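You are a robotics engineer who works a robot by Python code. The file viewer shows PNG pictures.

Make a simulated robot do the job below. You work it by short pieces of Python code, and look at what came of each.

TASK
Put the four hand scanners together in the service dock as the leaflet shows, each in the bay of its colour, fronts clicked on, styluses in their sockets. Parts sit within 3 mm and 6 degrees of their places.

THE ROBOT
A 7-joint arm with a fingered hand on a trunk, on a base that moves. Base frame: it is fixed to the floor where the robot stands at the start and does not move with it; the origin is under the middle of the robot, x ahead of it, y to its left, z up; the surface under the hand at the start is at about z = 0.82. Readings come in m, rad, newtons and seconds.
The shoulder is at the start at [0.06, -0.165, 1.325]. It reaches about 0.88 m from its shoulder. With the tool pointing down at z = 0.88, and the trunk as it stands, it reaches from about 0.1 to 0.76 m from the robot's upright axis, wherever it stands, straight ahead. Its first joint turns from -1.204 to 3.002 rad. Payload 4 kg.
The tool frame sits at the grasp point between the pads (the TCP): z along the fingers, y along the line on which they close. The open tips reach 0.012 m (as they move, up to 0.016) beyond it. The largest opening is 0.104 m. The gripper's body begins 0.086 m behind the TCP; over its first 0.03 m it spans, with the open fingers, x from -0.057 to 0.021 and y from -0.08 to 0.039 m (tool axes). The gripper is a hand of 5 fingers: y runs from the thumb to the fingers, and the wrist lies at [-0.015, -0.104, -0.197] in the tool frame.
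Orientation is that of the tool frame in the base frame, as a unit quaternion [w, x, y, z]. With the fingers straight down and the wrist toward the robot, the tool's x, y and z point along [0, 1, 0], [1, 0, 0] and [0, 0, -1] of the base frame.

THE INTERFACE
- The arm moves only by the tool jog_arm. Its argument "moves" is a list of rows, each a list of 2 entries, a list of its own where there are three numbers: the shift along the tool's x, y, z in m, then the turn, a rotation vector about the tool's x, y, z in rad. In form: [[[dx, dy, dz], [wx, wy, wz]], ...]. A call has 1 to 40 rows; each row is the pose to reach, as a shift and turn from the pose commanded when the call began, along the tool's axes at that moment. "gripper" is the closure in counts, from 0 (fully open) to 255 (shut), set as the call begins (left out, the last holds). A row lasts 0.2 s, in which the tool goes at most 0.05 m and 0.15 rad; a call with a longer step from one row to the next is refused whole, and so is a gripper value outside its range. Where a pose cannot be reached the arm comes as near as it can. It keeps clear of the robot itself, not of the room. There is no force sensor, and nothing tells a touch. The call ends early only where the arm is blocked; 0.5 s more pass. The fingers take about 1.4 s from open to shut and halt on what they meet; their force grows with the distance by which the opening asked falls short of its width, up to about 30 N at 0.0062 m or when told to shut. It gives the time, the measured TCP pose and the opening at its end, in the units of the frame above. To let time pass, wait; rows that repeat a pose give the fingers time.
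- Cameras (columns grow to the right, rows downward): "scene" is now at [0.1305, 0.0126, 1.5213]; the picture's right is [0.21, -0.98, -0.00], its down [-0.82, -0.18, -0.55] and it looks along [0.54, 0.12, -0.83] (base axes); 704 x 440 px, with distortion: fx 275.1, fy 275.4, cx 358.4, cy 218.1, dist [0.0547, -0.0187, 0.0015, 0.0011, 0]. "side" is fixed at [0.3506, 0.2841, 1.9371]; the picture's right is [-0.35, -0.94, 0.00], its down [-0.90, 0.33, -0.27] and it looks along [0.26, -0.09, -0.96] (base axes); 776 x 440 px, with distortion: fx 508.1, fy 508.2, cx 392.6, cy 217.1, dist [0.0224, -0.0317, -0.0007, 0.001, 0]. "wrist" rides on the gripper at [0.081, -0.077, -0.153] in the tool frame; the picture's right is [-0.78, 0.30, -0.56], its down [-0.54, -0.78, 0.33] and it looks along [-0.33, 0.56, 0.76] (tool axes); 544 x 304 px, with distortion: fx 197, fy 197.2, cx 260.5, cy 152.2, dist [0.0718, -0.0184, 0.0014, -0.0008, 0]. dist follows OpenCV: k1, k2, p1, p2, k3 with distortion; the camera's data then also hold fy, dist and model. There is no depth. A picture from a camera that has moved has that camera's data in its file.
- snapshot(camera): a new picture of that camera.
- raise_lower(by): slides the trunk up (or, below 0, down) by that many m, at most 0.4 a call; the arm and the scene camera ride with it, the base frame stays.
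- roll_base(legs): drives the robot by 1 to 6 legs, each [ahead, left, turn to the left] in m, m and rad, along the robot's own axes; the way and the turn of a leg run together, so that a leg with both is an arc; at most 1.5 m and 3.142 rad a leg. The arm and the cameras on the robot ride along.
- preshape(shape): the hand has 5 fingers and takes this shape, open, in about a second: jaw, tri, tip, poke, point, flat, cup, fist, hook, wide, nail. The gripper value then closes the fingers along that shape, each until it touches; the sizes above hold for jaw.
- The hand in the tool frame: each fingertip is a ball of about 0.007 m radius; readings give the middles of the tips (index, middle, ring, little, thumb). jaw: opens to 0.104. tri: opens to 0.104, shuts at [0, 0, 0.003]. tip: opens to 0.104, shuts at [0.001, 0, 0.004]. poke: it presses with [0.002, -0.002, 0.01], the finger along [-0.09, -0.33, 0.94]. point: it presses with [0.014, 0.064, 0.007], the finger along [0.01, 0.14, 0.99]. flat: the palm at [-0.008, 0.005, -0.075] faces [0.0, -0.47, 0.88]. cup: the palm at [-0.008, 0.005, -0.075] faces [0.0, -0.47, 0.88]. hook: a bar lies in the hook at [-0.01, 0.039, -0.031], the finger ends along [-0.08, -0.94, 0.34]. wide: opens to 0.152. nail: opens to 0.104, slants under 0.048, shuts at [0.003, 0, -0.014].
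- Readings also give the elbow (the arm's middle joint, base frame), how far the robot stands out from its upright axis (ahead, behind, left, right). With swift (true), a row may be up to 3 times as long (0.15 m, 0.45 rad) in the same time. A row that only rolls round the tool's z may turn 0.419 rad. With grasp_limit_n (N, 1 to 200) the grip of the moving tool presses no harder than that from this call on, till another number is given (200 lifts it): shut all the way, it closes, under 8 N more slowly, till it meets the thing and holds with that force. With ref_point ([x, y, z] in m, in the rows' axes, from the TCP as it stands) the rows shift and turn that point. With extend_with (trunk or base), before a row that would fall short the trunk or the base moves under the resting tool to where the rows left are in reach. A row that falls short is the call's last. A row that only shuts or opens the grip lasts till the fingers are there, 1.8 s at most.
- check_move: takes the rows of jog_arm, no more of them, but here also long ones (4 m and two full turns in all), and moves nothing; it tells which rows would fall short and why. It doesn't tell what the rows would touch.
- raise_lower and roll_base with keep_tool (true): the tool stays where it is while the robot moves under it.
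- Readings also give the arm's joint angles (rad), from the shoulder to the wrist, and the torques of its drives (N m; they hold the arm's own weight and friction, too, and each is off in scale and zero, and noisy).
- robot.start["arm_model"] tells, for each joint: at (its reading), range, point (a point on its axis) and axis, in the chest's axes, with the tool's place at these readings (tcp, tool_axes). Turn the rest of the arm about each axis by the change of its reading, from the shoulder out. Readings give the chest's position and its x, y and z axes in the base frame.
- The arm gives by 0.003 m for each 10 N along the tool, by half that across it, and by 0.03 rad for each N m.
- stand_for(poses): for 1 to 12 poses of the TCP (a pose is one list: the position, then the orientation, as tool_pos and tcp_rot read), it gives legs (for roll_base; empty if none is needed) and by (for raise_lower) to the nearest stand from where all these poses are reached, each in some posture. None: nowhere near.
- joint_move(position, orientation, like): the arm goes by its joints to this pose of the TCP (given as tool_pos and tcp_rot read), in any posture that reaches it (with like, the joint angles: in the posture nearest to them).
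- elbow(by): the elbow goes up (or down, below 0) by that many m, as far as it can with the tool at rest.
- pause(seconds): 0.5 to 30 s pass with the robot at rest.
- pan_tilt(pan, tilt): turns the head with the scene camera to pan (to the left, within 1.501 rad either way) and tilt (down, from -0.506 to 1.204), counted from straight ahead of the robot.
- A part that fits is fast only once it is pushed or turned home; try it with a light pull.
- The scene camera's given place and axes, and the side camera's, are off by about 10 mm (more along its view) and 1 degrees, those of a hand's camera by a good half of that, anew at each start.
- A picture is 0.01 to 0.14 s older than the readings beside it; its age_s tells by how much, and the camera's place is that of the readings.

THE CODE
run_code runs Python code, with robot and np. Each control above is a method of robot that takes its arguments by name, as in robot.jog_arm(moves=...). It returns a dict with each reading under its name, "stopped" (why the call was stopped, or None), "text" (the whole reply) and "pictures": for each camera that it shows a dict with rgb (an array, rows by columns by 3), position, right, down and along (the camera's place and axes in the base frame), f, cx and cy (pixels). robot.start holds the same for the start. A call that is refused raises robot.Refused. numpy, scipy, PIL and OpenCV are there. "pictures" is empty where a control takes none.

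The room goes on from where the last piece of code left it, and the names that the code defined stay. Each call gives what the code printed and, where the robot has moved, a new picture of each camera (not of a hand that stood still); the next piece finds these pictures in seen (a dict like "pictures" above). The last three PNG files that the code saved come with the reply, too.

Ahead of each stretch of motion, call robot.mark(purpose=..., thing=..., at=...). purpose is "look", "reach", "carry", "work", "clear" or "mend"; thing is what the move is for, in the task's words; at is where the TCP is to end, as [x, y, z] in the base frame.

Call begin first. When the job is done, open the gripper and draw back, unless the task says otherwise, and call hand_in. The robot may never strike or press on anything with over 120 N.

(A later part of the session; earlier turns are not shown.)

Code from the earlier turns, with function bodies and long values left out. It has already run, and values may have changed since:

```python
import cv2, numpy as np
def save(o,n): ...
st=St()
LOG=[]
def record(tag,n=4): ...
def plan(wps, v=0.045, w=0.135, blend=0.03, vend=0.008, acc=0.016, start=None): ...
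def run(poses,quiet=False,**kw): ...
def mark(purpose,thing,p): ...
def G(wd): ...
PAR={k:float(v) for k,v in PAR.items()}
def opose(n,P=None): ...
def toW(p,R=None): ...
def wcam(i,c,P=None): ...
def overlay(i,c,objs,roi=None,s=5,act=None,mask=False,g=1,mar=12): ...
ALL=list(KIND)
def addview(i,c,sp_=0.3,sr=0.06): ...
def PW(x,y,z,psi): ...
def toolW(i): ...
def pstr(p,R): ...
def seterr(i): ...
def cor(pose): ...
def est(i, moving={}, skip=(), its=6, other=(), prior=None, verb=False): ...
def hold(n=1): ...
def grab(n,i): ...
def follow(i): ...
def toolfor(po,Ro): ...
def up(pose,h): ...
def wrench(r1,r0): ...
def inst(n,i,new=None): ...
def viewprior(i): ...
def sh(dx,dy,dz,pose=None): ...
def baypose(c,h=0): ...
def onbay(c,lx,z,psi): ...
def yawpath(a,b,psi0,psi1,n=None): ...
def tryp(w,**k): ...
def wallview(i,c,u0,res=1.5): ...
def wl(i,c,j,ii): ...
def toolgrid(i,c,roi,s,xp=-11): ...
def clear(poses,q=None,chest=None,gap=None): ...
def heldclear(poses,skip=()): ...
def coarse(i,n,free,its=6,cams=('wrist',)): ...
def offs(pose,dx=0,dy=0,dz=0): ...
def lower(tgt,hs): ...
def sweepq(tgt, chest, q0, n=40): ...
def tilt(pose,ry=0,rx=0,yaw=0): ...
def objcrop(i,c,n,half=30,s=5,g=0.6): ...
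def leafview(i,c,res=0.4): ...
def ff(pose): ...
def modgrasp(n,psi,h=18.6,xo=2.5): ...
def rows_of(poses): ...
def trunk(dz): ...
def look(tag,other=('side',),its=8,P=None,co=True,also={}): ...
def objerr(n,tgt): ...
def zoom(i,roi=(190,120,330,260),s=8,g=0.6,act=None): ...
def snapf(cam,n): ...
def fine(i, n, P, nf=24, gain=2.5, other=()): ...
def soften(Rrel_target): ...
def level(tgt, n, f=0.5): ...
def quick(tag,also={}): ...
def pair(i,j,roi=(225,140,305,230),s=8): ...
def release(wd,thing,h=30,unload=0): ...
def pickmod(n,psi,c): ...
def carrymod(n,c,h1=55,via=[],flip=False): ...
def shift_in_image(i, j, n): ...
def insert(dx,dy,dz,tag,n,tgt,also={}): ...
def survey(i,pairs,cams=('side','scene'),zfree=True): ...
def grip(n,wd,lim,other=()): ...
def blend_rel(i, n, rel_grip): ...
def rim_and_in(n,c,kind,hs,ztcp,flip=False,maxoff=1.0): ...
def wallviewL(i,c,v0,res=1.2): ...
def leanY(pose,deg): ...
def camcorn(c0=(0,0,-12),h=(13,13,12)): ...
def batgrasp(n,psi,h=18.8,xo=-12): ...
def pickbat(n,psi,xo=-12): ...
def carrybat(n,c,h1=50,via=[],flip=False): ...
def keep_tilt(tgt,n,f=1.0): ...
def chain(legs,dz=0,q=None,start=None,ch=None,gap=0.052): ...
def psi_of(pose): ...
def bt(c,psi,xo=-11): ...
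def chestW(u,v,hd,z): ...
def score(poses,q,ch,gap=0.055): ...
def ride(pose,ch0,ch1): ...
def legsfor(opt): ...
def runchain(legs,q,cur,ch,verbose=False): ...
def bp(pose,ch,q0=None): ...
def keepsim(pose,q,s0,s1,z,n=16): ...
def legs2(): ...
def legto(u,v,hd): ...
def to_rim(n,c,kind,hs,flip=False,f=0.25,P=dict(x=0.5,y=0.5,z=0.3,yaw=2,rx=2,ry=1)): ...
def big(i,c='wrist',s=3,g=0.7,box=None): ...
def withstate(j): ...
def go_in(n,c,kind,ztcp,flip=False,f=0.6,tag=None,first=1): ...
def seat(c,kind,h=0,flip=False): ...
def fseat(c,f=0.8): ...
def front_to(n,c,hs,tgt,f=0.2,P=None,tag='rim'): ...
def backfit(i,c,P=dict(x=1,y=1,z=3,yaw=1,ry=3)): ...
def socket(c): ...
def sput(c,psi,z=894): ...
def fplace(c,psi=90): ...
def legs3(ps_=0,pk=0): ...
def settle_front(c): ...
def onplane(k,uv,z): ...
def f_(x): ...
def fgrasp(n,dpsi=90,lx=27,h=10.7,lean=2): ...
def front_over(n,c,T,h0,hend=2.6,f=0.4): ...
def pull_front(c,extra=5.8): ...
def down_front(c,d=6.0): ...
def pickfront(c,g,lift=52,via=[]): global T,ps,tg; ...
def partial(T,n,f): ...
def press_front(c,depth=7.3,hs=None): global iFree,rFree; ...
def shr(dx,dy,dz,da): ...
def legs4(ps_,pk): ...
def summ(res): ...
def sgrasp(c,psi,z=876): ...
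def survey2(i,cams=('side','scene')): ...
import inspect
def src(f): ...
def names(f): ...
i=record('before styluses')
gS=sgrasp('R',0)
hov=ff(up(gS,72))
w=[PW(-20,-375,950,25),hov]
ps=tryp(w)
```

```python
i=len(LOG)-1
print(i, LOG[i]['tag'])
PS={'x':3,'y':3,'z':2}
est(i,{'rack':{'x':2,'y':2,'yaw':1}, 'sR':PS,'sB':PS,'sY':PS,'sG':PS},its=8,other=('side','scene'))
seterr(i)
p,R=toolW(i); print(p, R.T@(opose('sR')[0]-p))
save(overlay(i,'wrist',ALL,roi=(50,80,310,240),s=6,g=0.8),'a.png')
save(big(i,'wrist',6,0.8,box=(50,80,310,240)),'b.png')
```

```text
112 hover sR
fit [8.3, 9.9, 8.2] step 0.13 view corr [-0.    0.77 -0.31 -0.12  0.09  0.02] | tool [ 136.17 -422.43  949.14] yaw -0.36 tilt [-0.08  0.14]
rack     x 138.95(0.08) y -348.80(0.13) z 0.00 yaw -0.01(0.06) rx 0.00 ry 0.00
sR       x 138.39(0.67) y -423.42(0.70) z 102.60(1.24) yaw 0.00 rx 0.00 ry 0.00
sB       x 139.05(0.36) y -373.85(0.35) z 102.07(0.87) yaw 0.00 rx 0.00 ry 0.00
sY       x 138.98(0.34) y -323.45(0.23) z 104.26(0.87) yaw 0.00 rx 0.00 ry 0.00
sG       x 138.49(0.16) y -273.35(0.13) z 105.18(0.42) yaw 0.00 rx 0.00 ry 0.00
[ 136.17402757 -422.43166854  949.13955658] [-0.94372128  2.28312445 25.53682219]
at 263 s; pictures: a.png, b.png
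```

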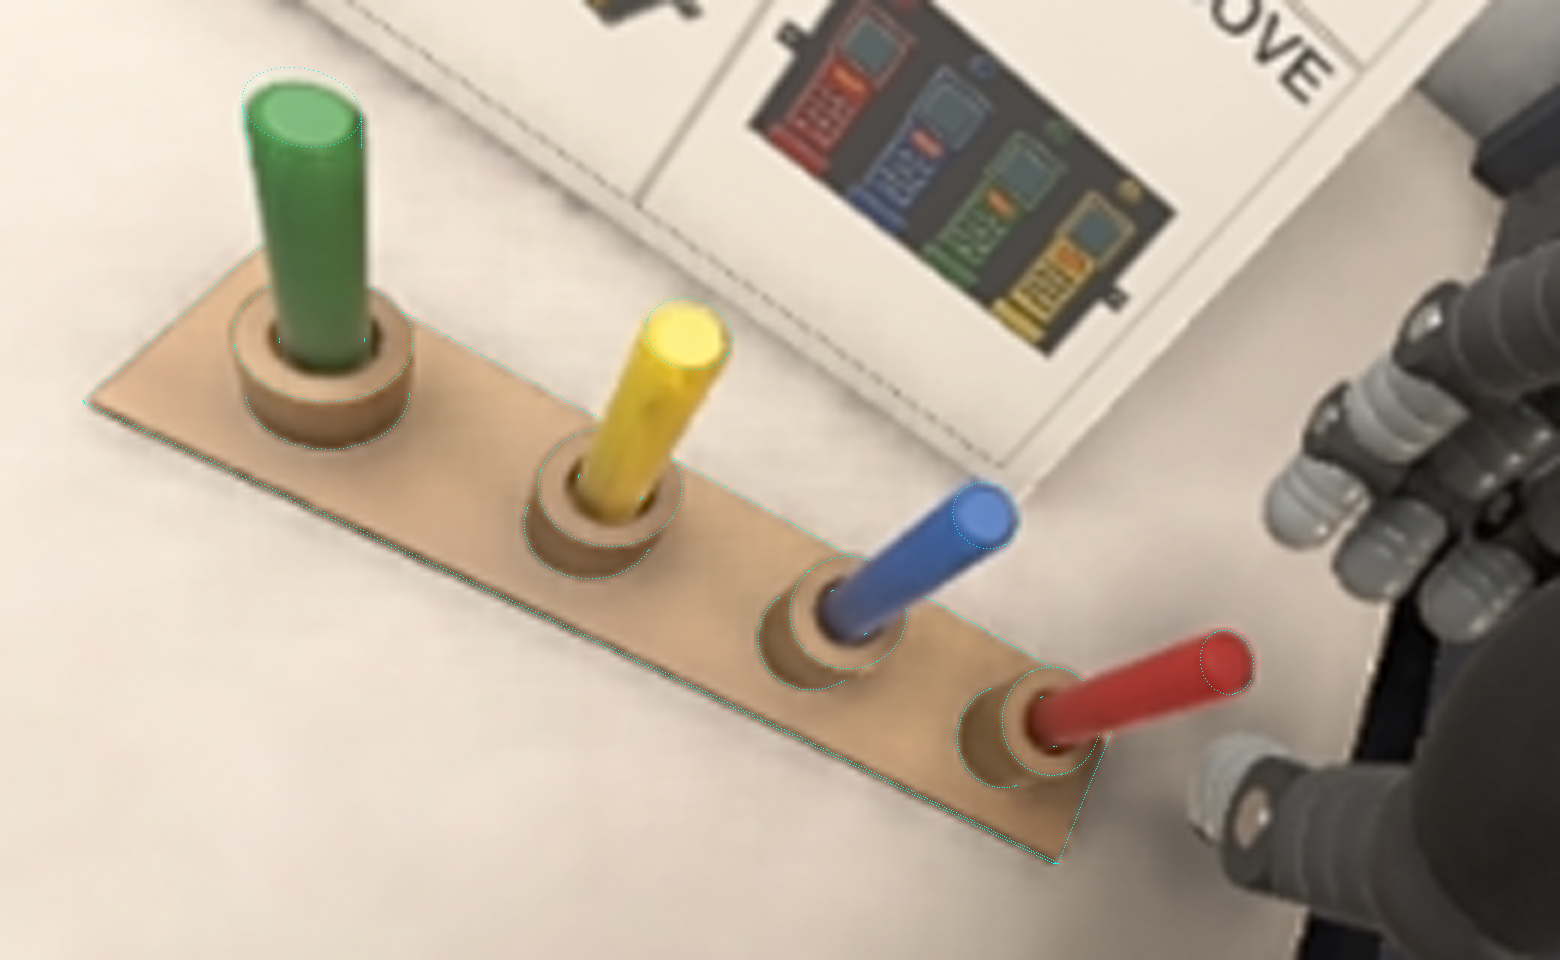

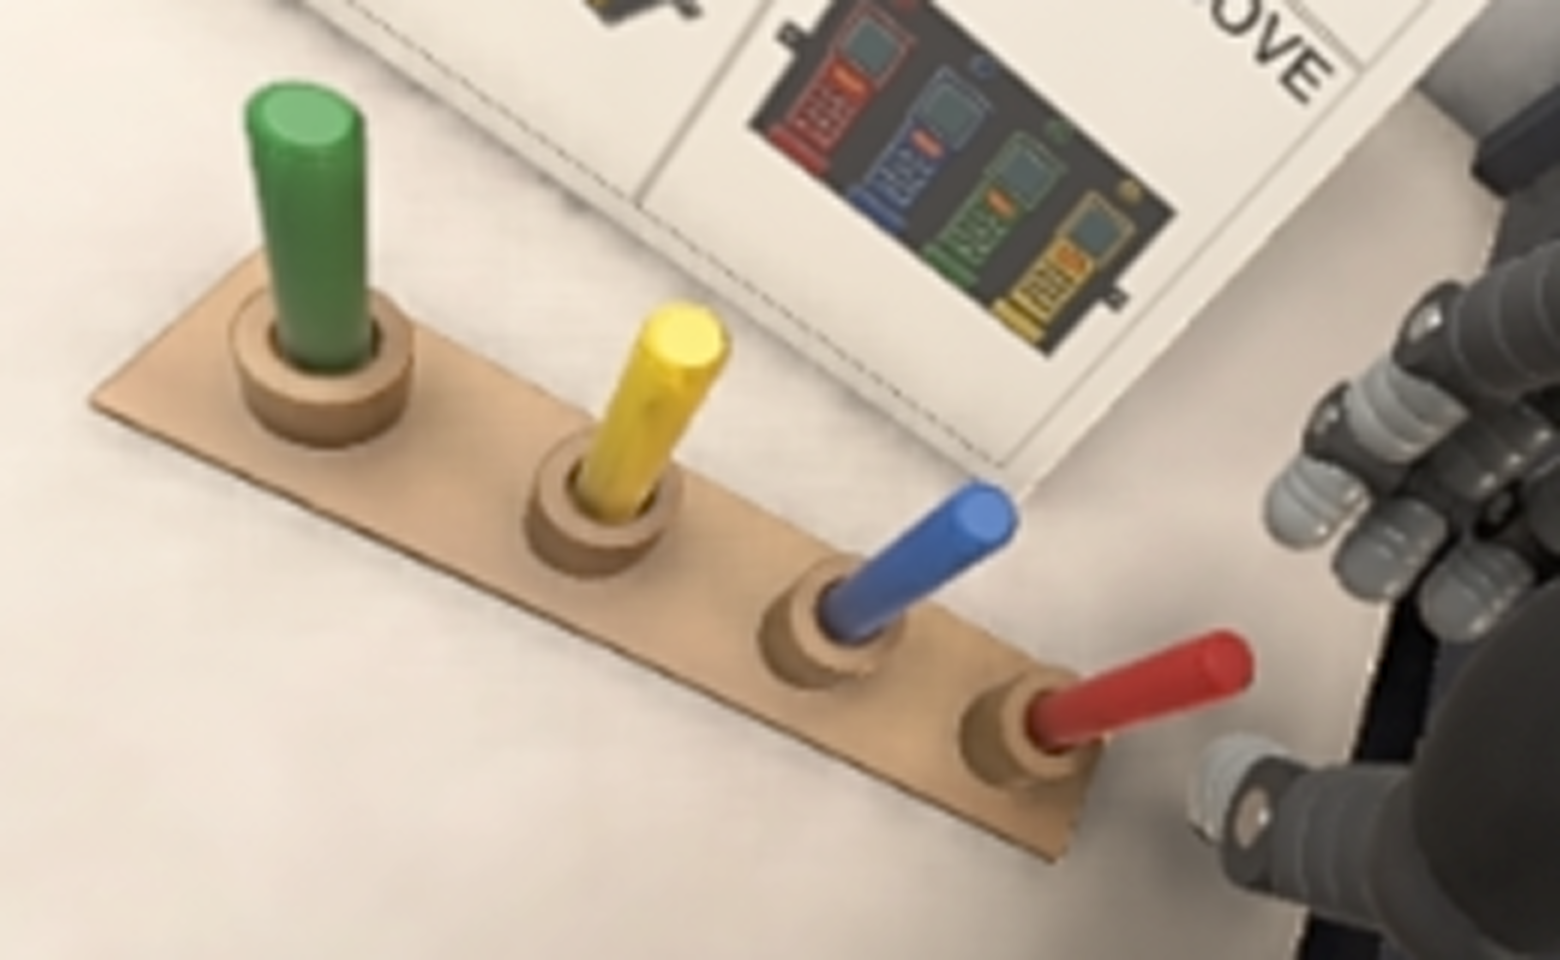

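```python
for k,c in enumerate('GYBR'):
    PAR['s'+c+'.z']=103.0
PAR['sR.x'],PAR['sR.y']=138.7,-423.6
gS=sgrasp('R',0)
t=cor(gS)
print(toW(t[0]))
ps=plan([up(t,45),t],v=0.03)
clear(ps)
run(ps)
i=record('at sR'); addview(i,'wrist',6) if False else None
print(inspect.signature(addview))
save(big(i,'wrist',6,0.8,box=(130,90,390,250)),'b.png')
```

```text
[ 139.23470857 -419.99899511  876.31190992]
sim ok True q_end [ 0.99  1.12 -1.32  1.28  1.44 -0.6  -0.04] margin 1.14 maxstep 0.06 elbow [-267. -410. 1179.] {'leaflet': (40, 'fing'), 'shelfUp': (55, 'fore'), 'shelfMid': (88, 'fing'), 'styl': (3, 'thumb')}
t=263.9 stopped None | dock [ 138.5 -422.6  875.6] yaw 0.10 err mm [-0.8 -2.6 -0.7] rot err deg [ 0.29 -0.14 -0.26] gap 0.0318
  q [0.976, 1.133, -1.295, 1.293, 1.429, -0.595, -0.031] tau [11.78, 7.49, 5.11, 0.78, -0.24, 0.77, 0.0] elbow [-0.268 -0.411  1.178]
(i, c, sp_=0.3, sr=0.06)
at 264 s; pictures: scene, wrist, side, b.png
```

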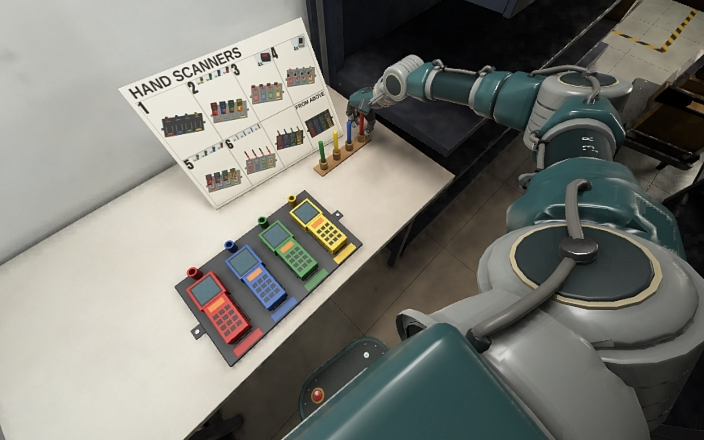

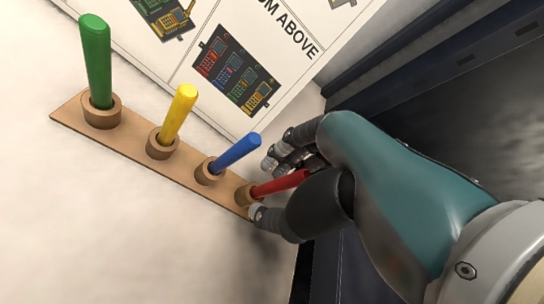

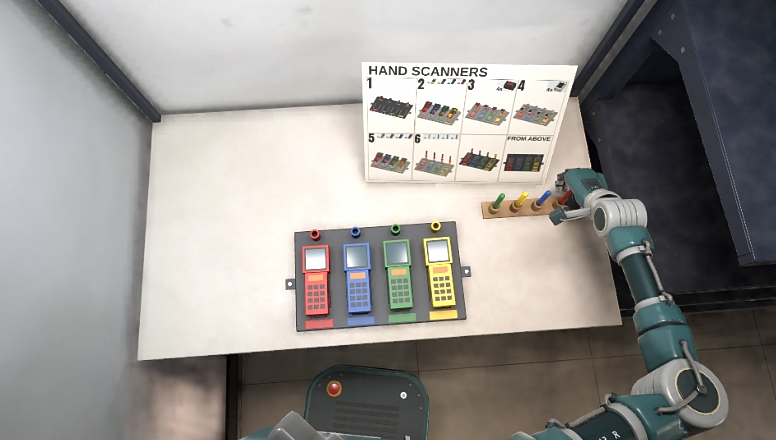

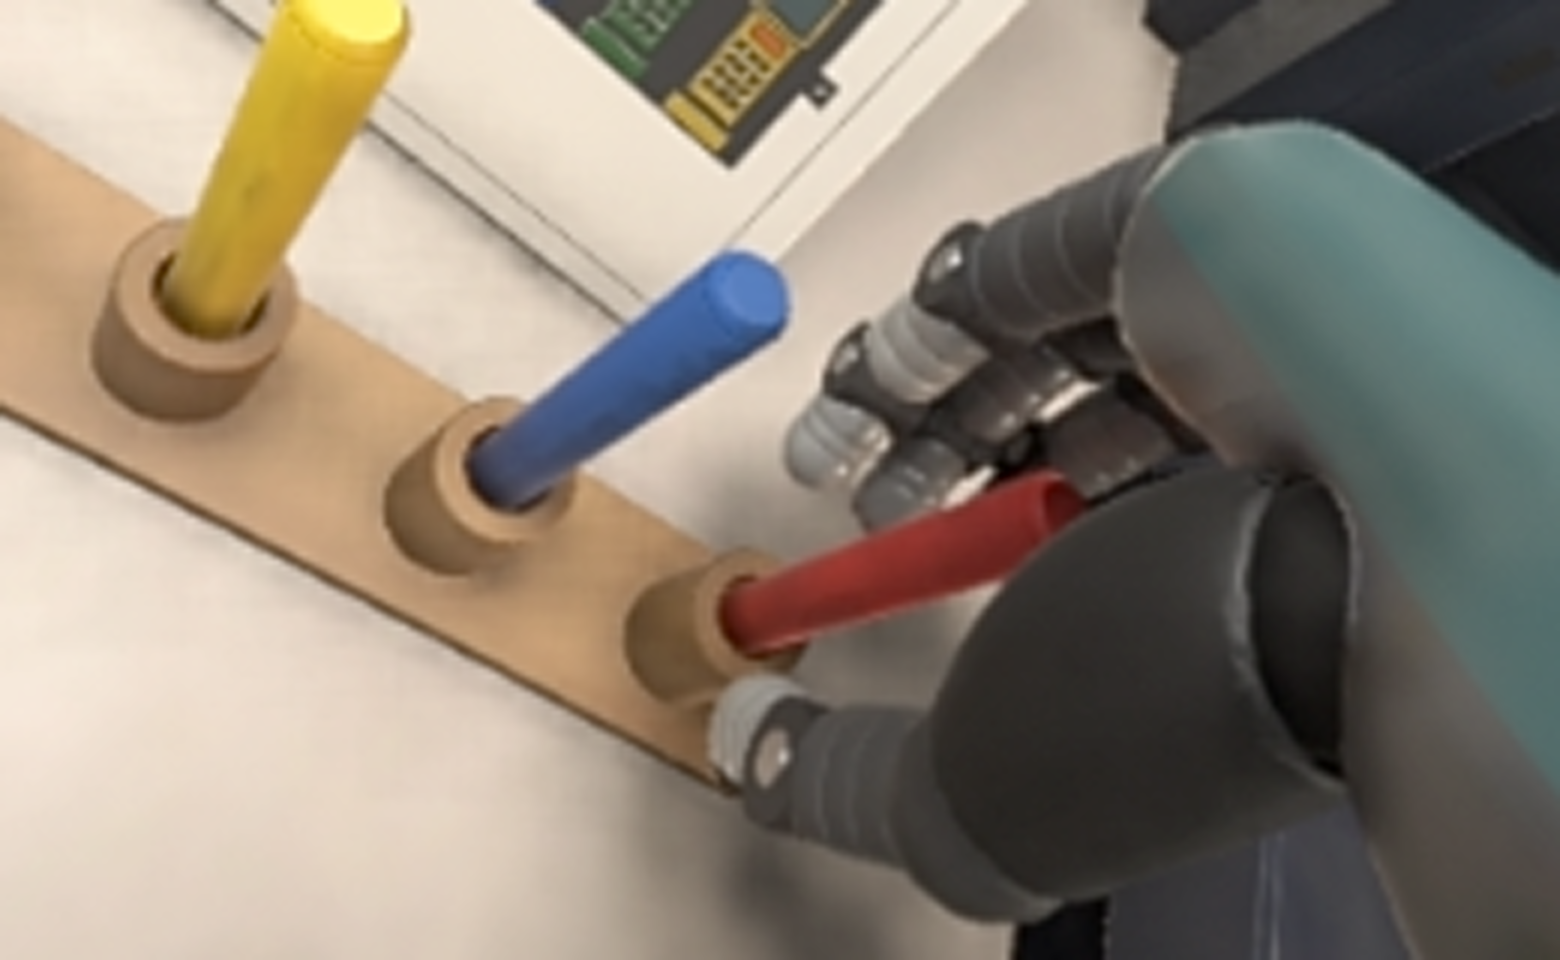

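```python
addview(i,'wrist',6)
est(i,{'sB':PS,'sY':PS,'sG':PS},skip=['sR'],its=8)
seterr(i)
p,R=toolW(i); print(p, R.T@(opose('sR')[0]-p), R.T@(np.array([138.7,-423.6,876])-p))
save(overlay(i,'wrist',ALL,roi=(50,0,330,240),s=5,g=0.8),'a.png')
cam=wcam(i,'wrist'); print([a for a in dir(cam) if not a.startswith('_')])
print({k:round(v,2) for k,v in PAR.items() if k[0] in 'rdk' and '.' not in k})
```

```text
fit [8.9] step 0.07 view corr [ 0.01  0.28 -0.34 -0.18  0.01 -0.04] | tool [ 138.63 -421.53  874.84] yaw 0.21 tilt [ 0.41 -0.17]
sB       x 137.87(1.36) y -373.53(0.73) z 102.64(1.72) yaw 0.00 rx 0.00 ry 0.00
sY       x 138.95(2.90) y -323.51(0.72) z 103.00(2.00) yaw 0.00 rx 0.00 ry 0.00
sG       x 134.95(0.21) y -276.88(0.15) z 104.49(0.60) yaw 0.00 rx 0.00 ry 0.00
[ 138.63167424 -421.53412887  874.84082146] [ -1.71298765   0.20632597 -49.17556751] [-2.05772583  0.06435636 -1.1738013 ]
['C', 'K', 'R', 'adj', 'copy', 'd', 'img', 'onz', 'proj', 'ray']
{'dx0': -103.95, 'dx1': 116.72, 'dW': 184.09, 'dH': 8.82, 'dp': 89.97, 'dl0': -100.81, 'dl1': -83.03, 'dly': 29.94, 'dr0': 25.41, 'dr1': 27.49, 'drx0': -59.79, 'drx1': 13.51, 'drH': 5.05, 'de0': 76.19, 'de1': 78.45, 'dey': 17.67, 'dsx': 101.8, 'dsr': 10.42, 'dsi': 6.43, 'dsH': 36.74, 'dtx': 12.1, 'dty': 206.99, 'dtH': 2.02, 'dsy': 196.4, 'dscr': 4.25, 'rL': 100.15, 'rW': 20.23, 'rH': 2.36, 'rp': 50.12, 'rr': 11.73, 'rsH': 28.73, 'deH': 5.05, 'dfH': 5.67, 'df0': 76.15, 'df1': 78.1}
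at 264 s; pictures: a.png
```

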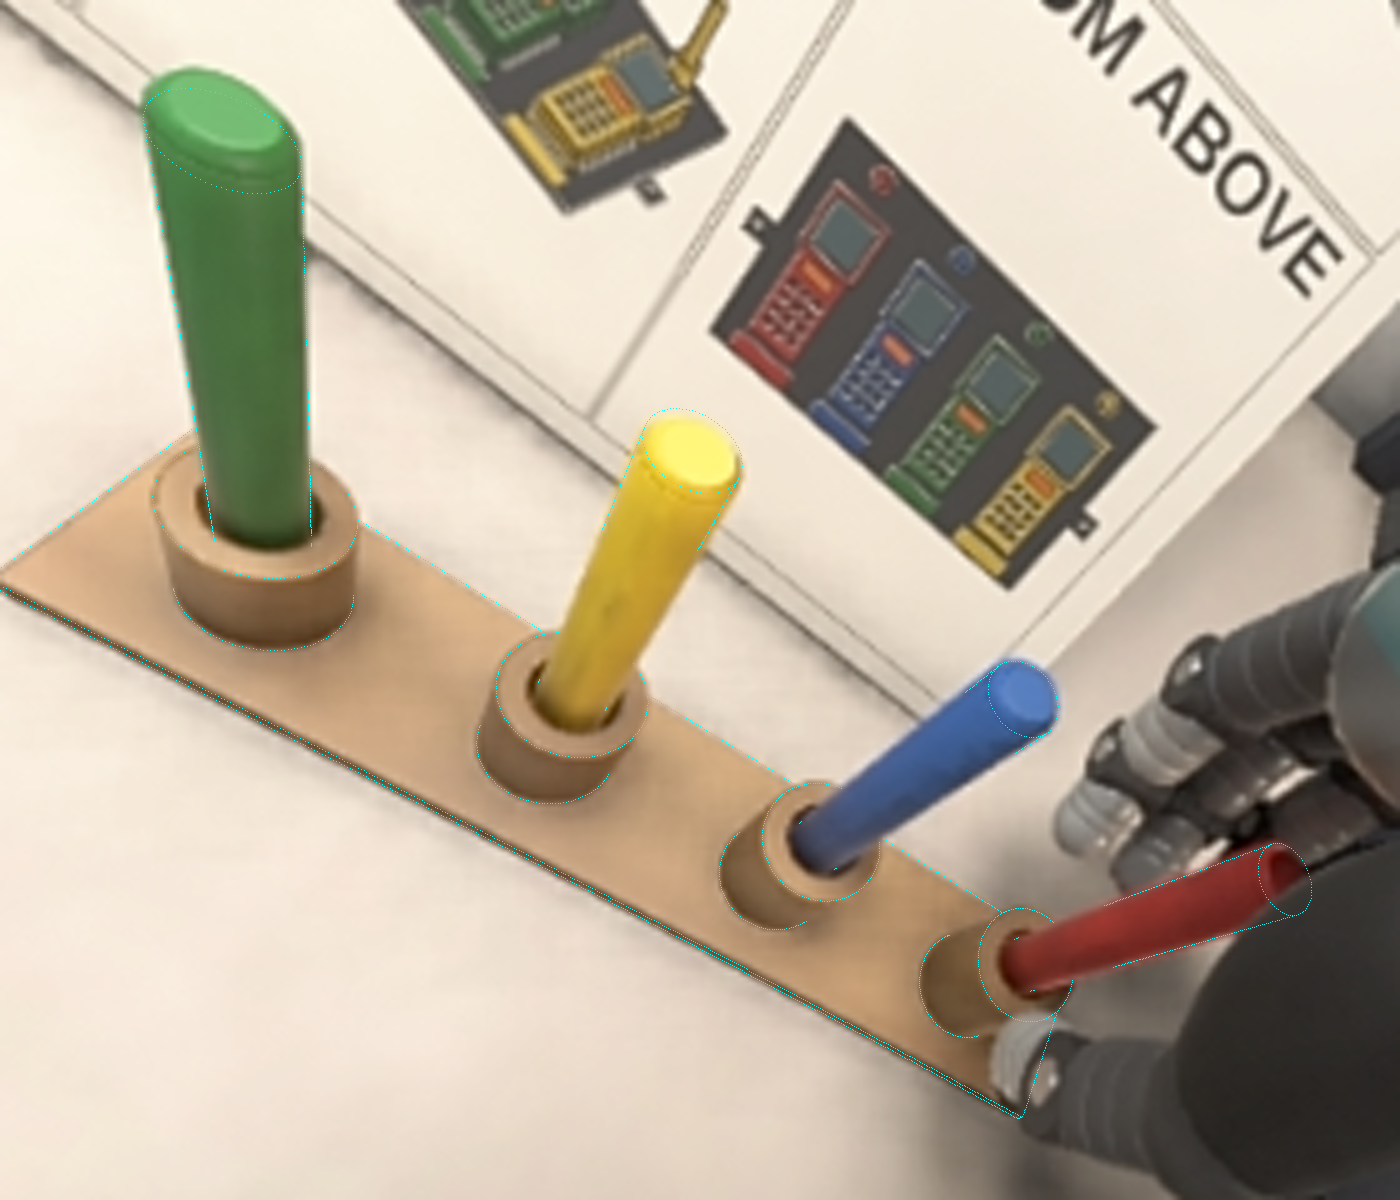

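```python
PAR['sG.x'],PAR['sG.y'],PAR['sG.z']=138.6,-273.4,103
PAR['sB.x'],PAR['sB.y'],PAR['sB.z']=138.8,-373.6,103
PAR['sY.x'],PAR['sY.y'],PAR['sY.z']=138.9,-323.5,103
i_open=i
run([sh(-0.7,0.3,0)],gripper=G(0.001),grasp_limit_n=8)
run(hold(2))
print([l for l in st.r['text'].split('\n') if 'finger' in l])
i=record('grip sR'); addview(i,'wrist',6)
est(i,{},skip=['sR','sG'],its=6)
save(overlay(i,'wrist',ALL,roi=(200,120,340,240),s=10,g=0.7),'a.png')
```

```text
t=265.4 stopped None | dock [ 138.3 -422.3  875.5] yaw 0.10 err mm [-0.3 -2.6 -0.8] rot err deg [ 0.29 -0.14 -0.26] gap 0.005
  q [0.974, 1.134, -1.295, 1.297, 1.426, -0.595, -0.028] tau [11.34, 6.74, 5.29, 0.48, -0.17, 0.79, -0.01] elbow [-0.272 -0.415  1.178]
t=266.1 stopped None | dock [ 138.2 -422.4  876.4] yaw 0.10 err mm [-0.3 -2.7  0.1] rot err deg [ 0.29 -0.14 -0.26] gap 0.0032
  q [0.974, 1.134, -1.295, 1.297, 1.426, -0.593, -0.028] tau [11.85, 7.48, 5.17, 0.58, -0.15, 0.73, -0.03] elbow [-0.272 -0.415  1.178]
['finger_gap: 0.0032', 'fingertips: [[0.0066, 0.0096, 0.0047], [-0.0107, 0.0089, 0.0035], [-0.0284, 0.0038, 0.0004], [-0.0431, 0.0056, -0.0123], [-0.0007, -0.0101, 0.0034]]']
fit [8.7] step 0.02 view corr [-0.59  0.8   0.16 -0.2   0.12 -0.07] | tool [ 138.3  -420.83  875.04] yaw 0.18 tilt [ 0.28 -0.11]
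at 266 s; pictures: scene, wrist, side, a.png
```

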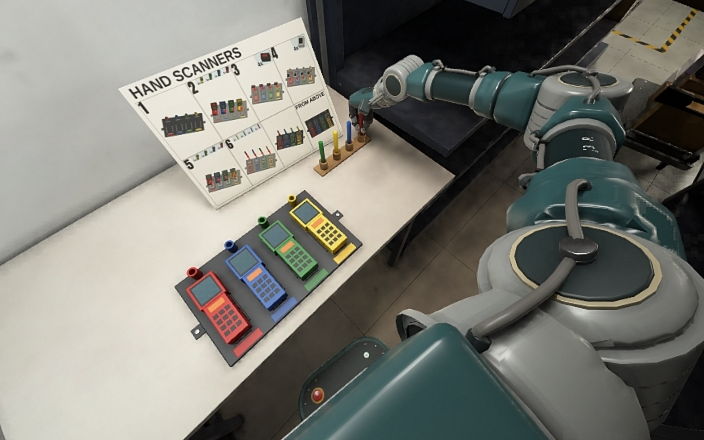

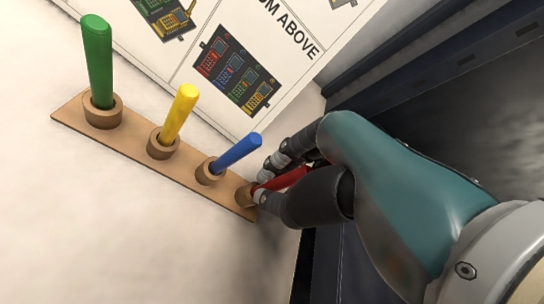

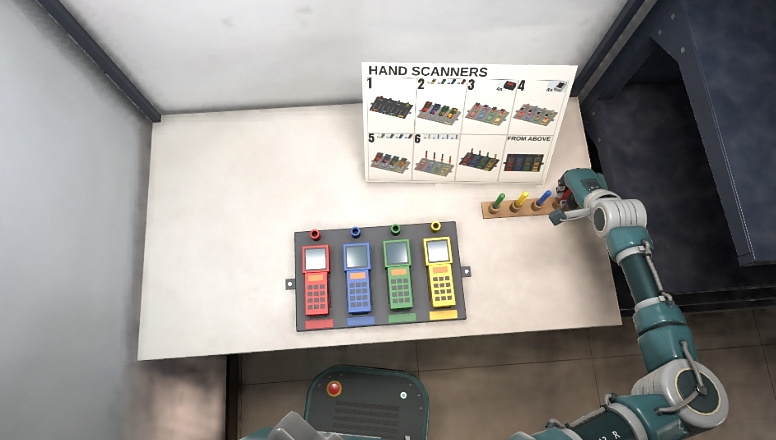

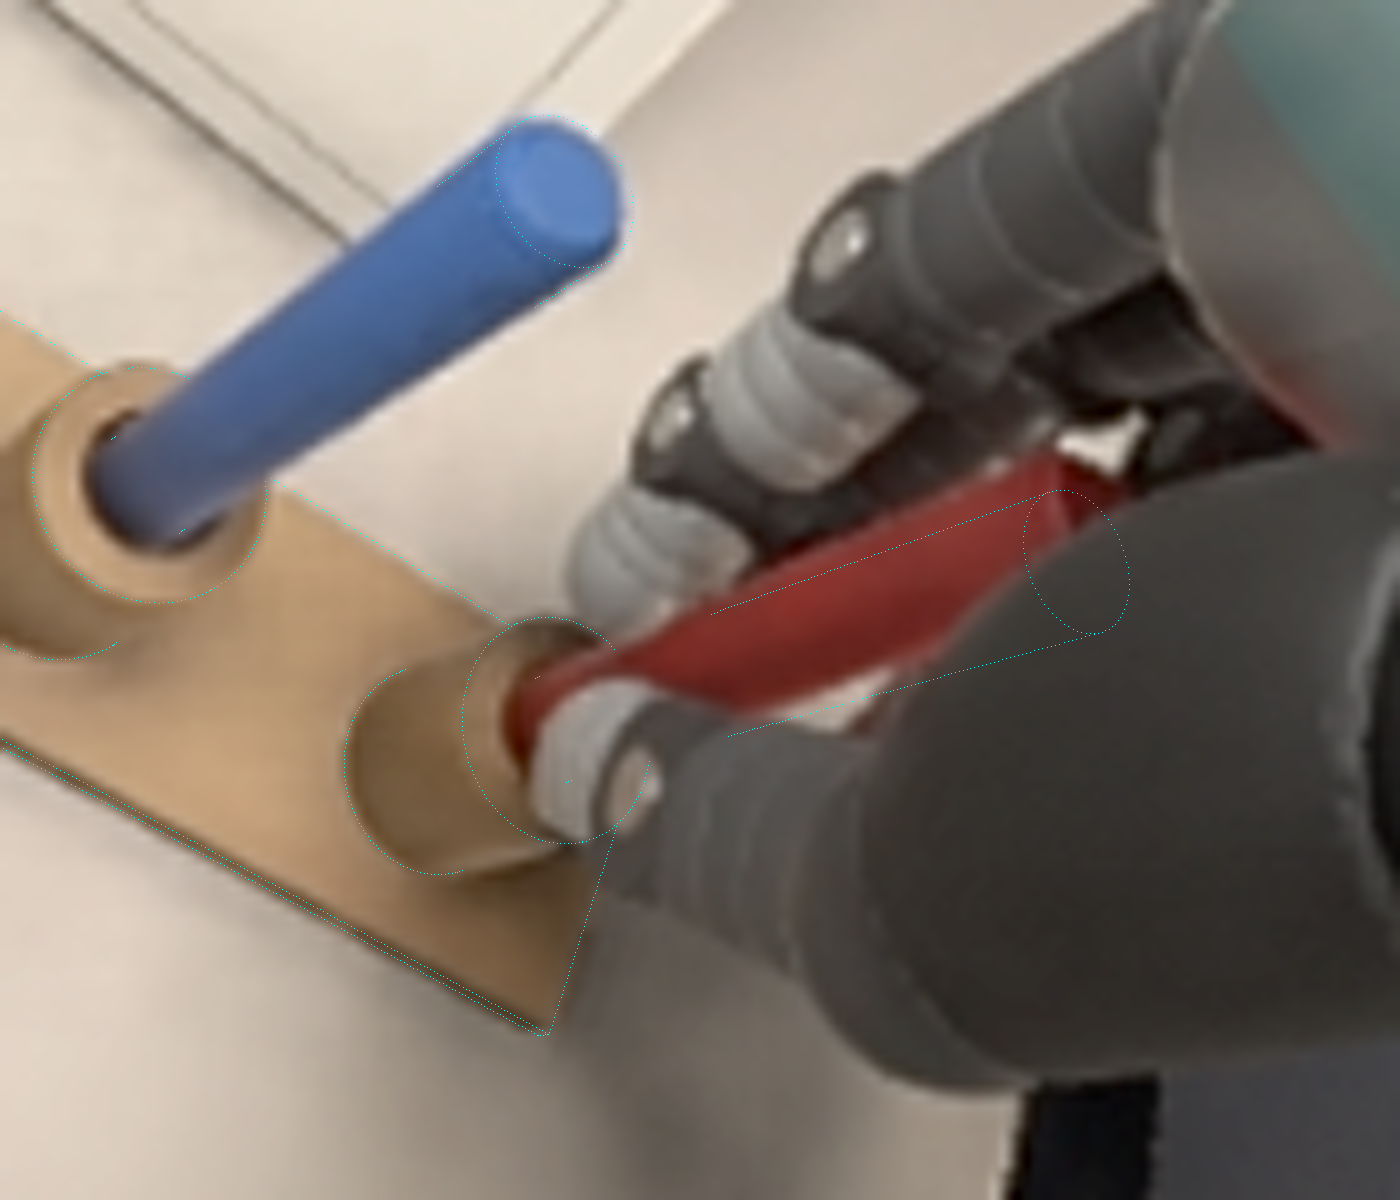

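```python
i_grip=i
mark('carry','red stylus',sput('R',30,882)[0])
p0=(st.p.copy(),st.R.copy())
run([up(p0,h) for h in (6,14,24,36,50,60)])
print([l for l in st.r['text'].split('\n') if 'finger' in l])
i=record('lift sR'); addview(i,'wrist',6)
est(i,{},skip=['sR'],its=6)
save(big(i,'wrist',10,0.7,box=(200,120,340,240)),'a.png')
save(big(i,'scene',12,0.7,box=(320,80,400,170)),'b.png')
```

```text
t=267.7 stopped None | dock [ 138.8 -422.7  936.4] yaw 0.10 err mm [ 0.3 -3.   0.1] rot err deg [ 0.29 -0.14 -0.26] gap 0.0063
  q [1.047, 1.197, -1.25, 1.393, 1.41, -0.721, 0.014] tau [11.98, 7.01, 6.03, 0.87, -0.05, 0.69, -0.04] elbow [-0.283 -0.417  1.197]
['finger_gap: 0.0063', 'fingertips: [[0.0061, 0.0082, 0.0022], [-0.012, 0.009, 0.0027], [-0.0284, 0.0038, 0.0004], [-0.0431, 0.0056, -0.0123], [-0.0005, -0.0102, 0.0019]]']
fit [8.6] step 0.05 view corr [-0.44  0.7  -0.87 -0.15  0.03 -0.04] | tool [ 137.35 -421.35  935.06] yaw 0.19 tilt [ 0.28 -0.23]
at 268 s; pictures: scene, wrist, side, a.png, b.png
```

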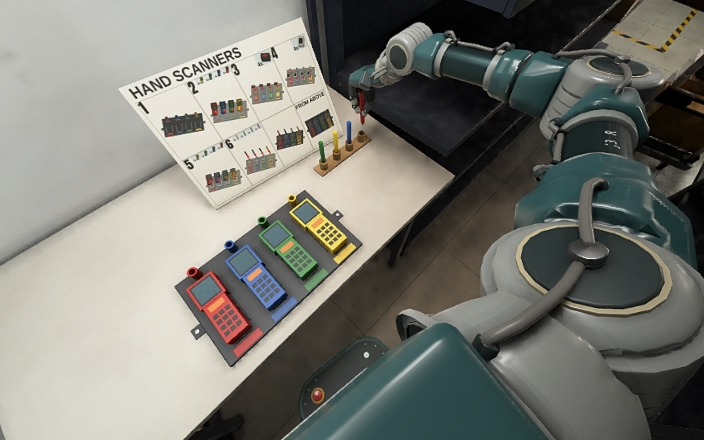

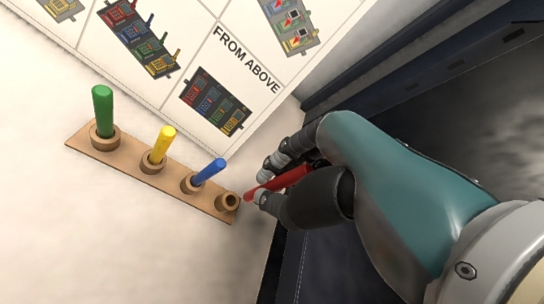

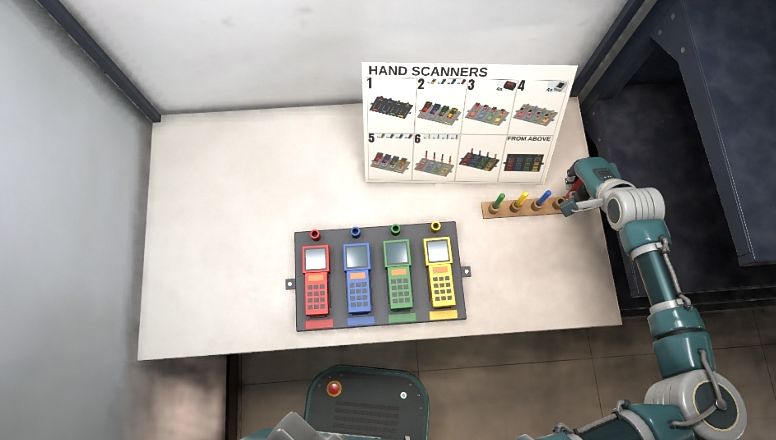

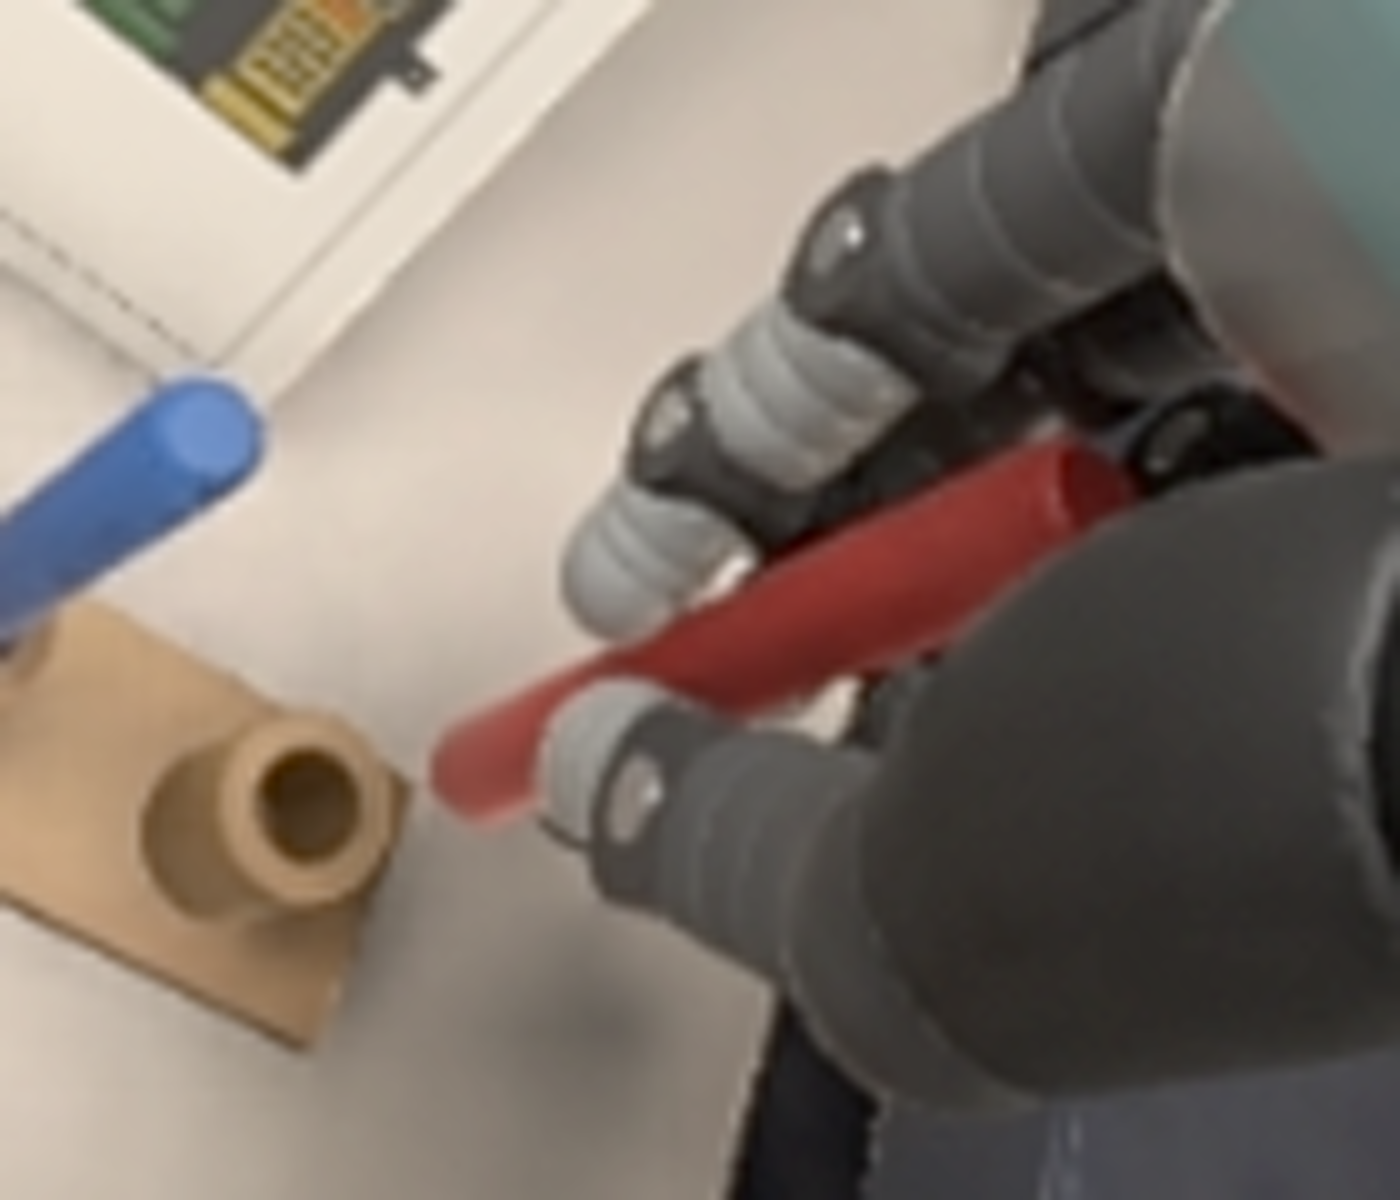

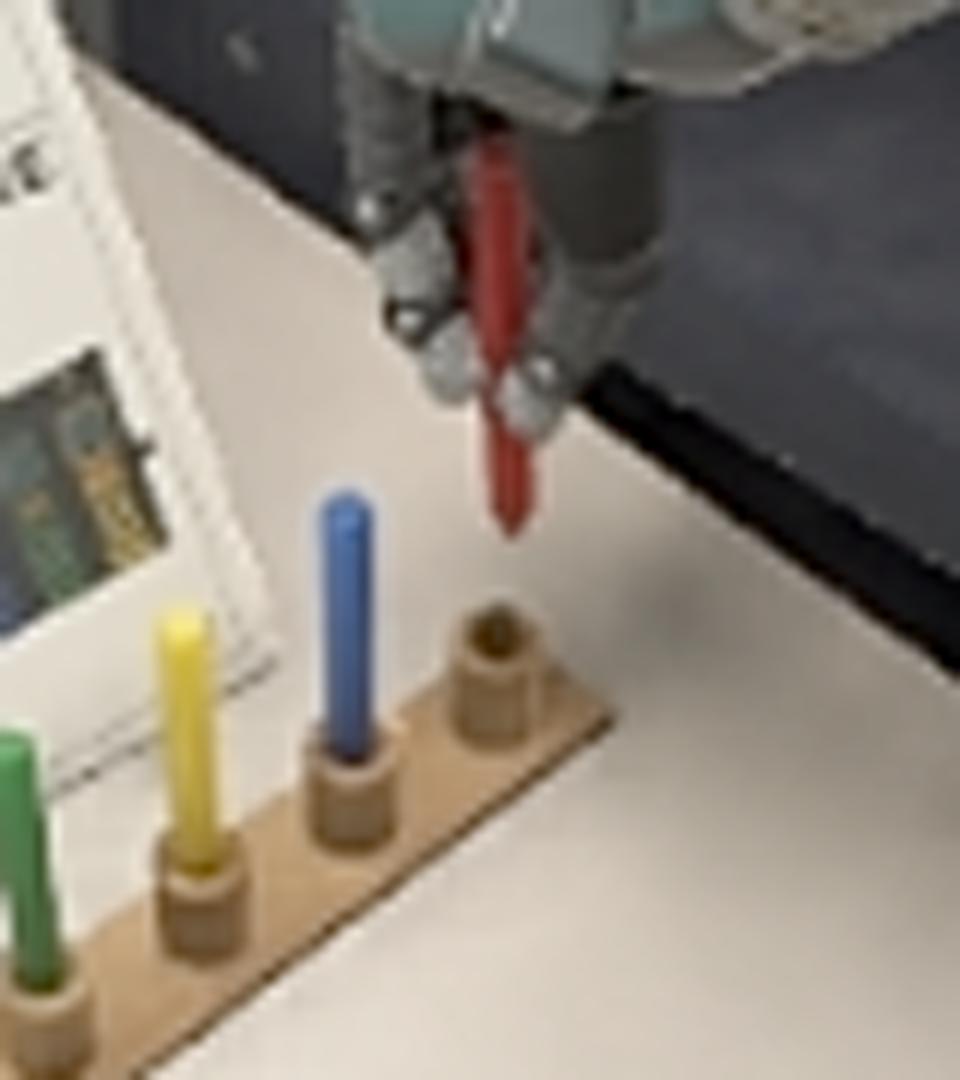

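```python
from scipy import ndimage as ndi
from scipy.optimize import least_squares
import cv2
def chroma(im,c):
    im=im.astype(float); R_,G_,B_=im[...,0],im[...,1],im[...,2]
    if c=='R': return R_-(G_+B_)/2
    if c=='B': return B_-(R_+G_)/2
    if c=='G': return G_-(R_+B_)/2
    if c=='Y': return (R_+G_)/2-B_
i_lift=i
addview(i,'scene',6)
est(i,{},skip=['sR'],its=6,other=('scene','side'))
cw=wcam(i,'wrist'); cs_=wcam(i,'scene')
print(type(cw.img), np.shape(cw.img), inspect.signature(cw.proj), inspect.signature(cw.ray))
print(cw.proj(np.array([[138.,-423,900]])))
imw=snapf('wrist',12); ims=snapf('scene',12)
print(imw.shape, imw.max())
def showf(a,box,s,lo=None,hi=None):
    a=a[box[1]:box[3],box[0]:box[2]].astype(float)
    lo=a.min() if lo is None else lo; hi=a.max() if hi is None else hi
    a=np.clip((a-lo)/(hi-lo),0,1)*255
    return cv2.resize(a.astype(np.uint8),None,fx=s,fy=s,interpolation=cv2.INTER_NEAREST)
save(showf(chroma(imw,'R'),(230,150,330,215),14),'a.png')
save(showf(chroma(ims,'R'),(345,85,380,135),20),'b.png')
```

```text
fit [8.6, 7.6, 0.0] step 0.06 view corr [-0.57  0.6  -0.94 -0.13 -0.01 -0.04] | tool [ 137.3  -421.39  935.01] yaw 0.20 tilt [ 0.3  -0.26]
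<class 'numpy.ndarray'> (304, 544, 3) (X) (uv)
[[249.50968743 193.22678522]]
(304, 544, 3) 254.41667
at 268 s; pictures: a.png, b.png
```

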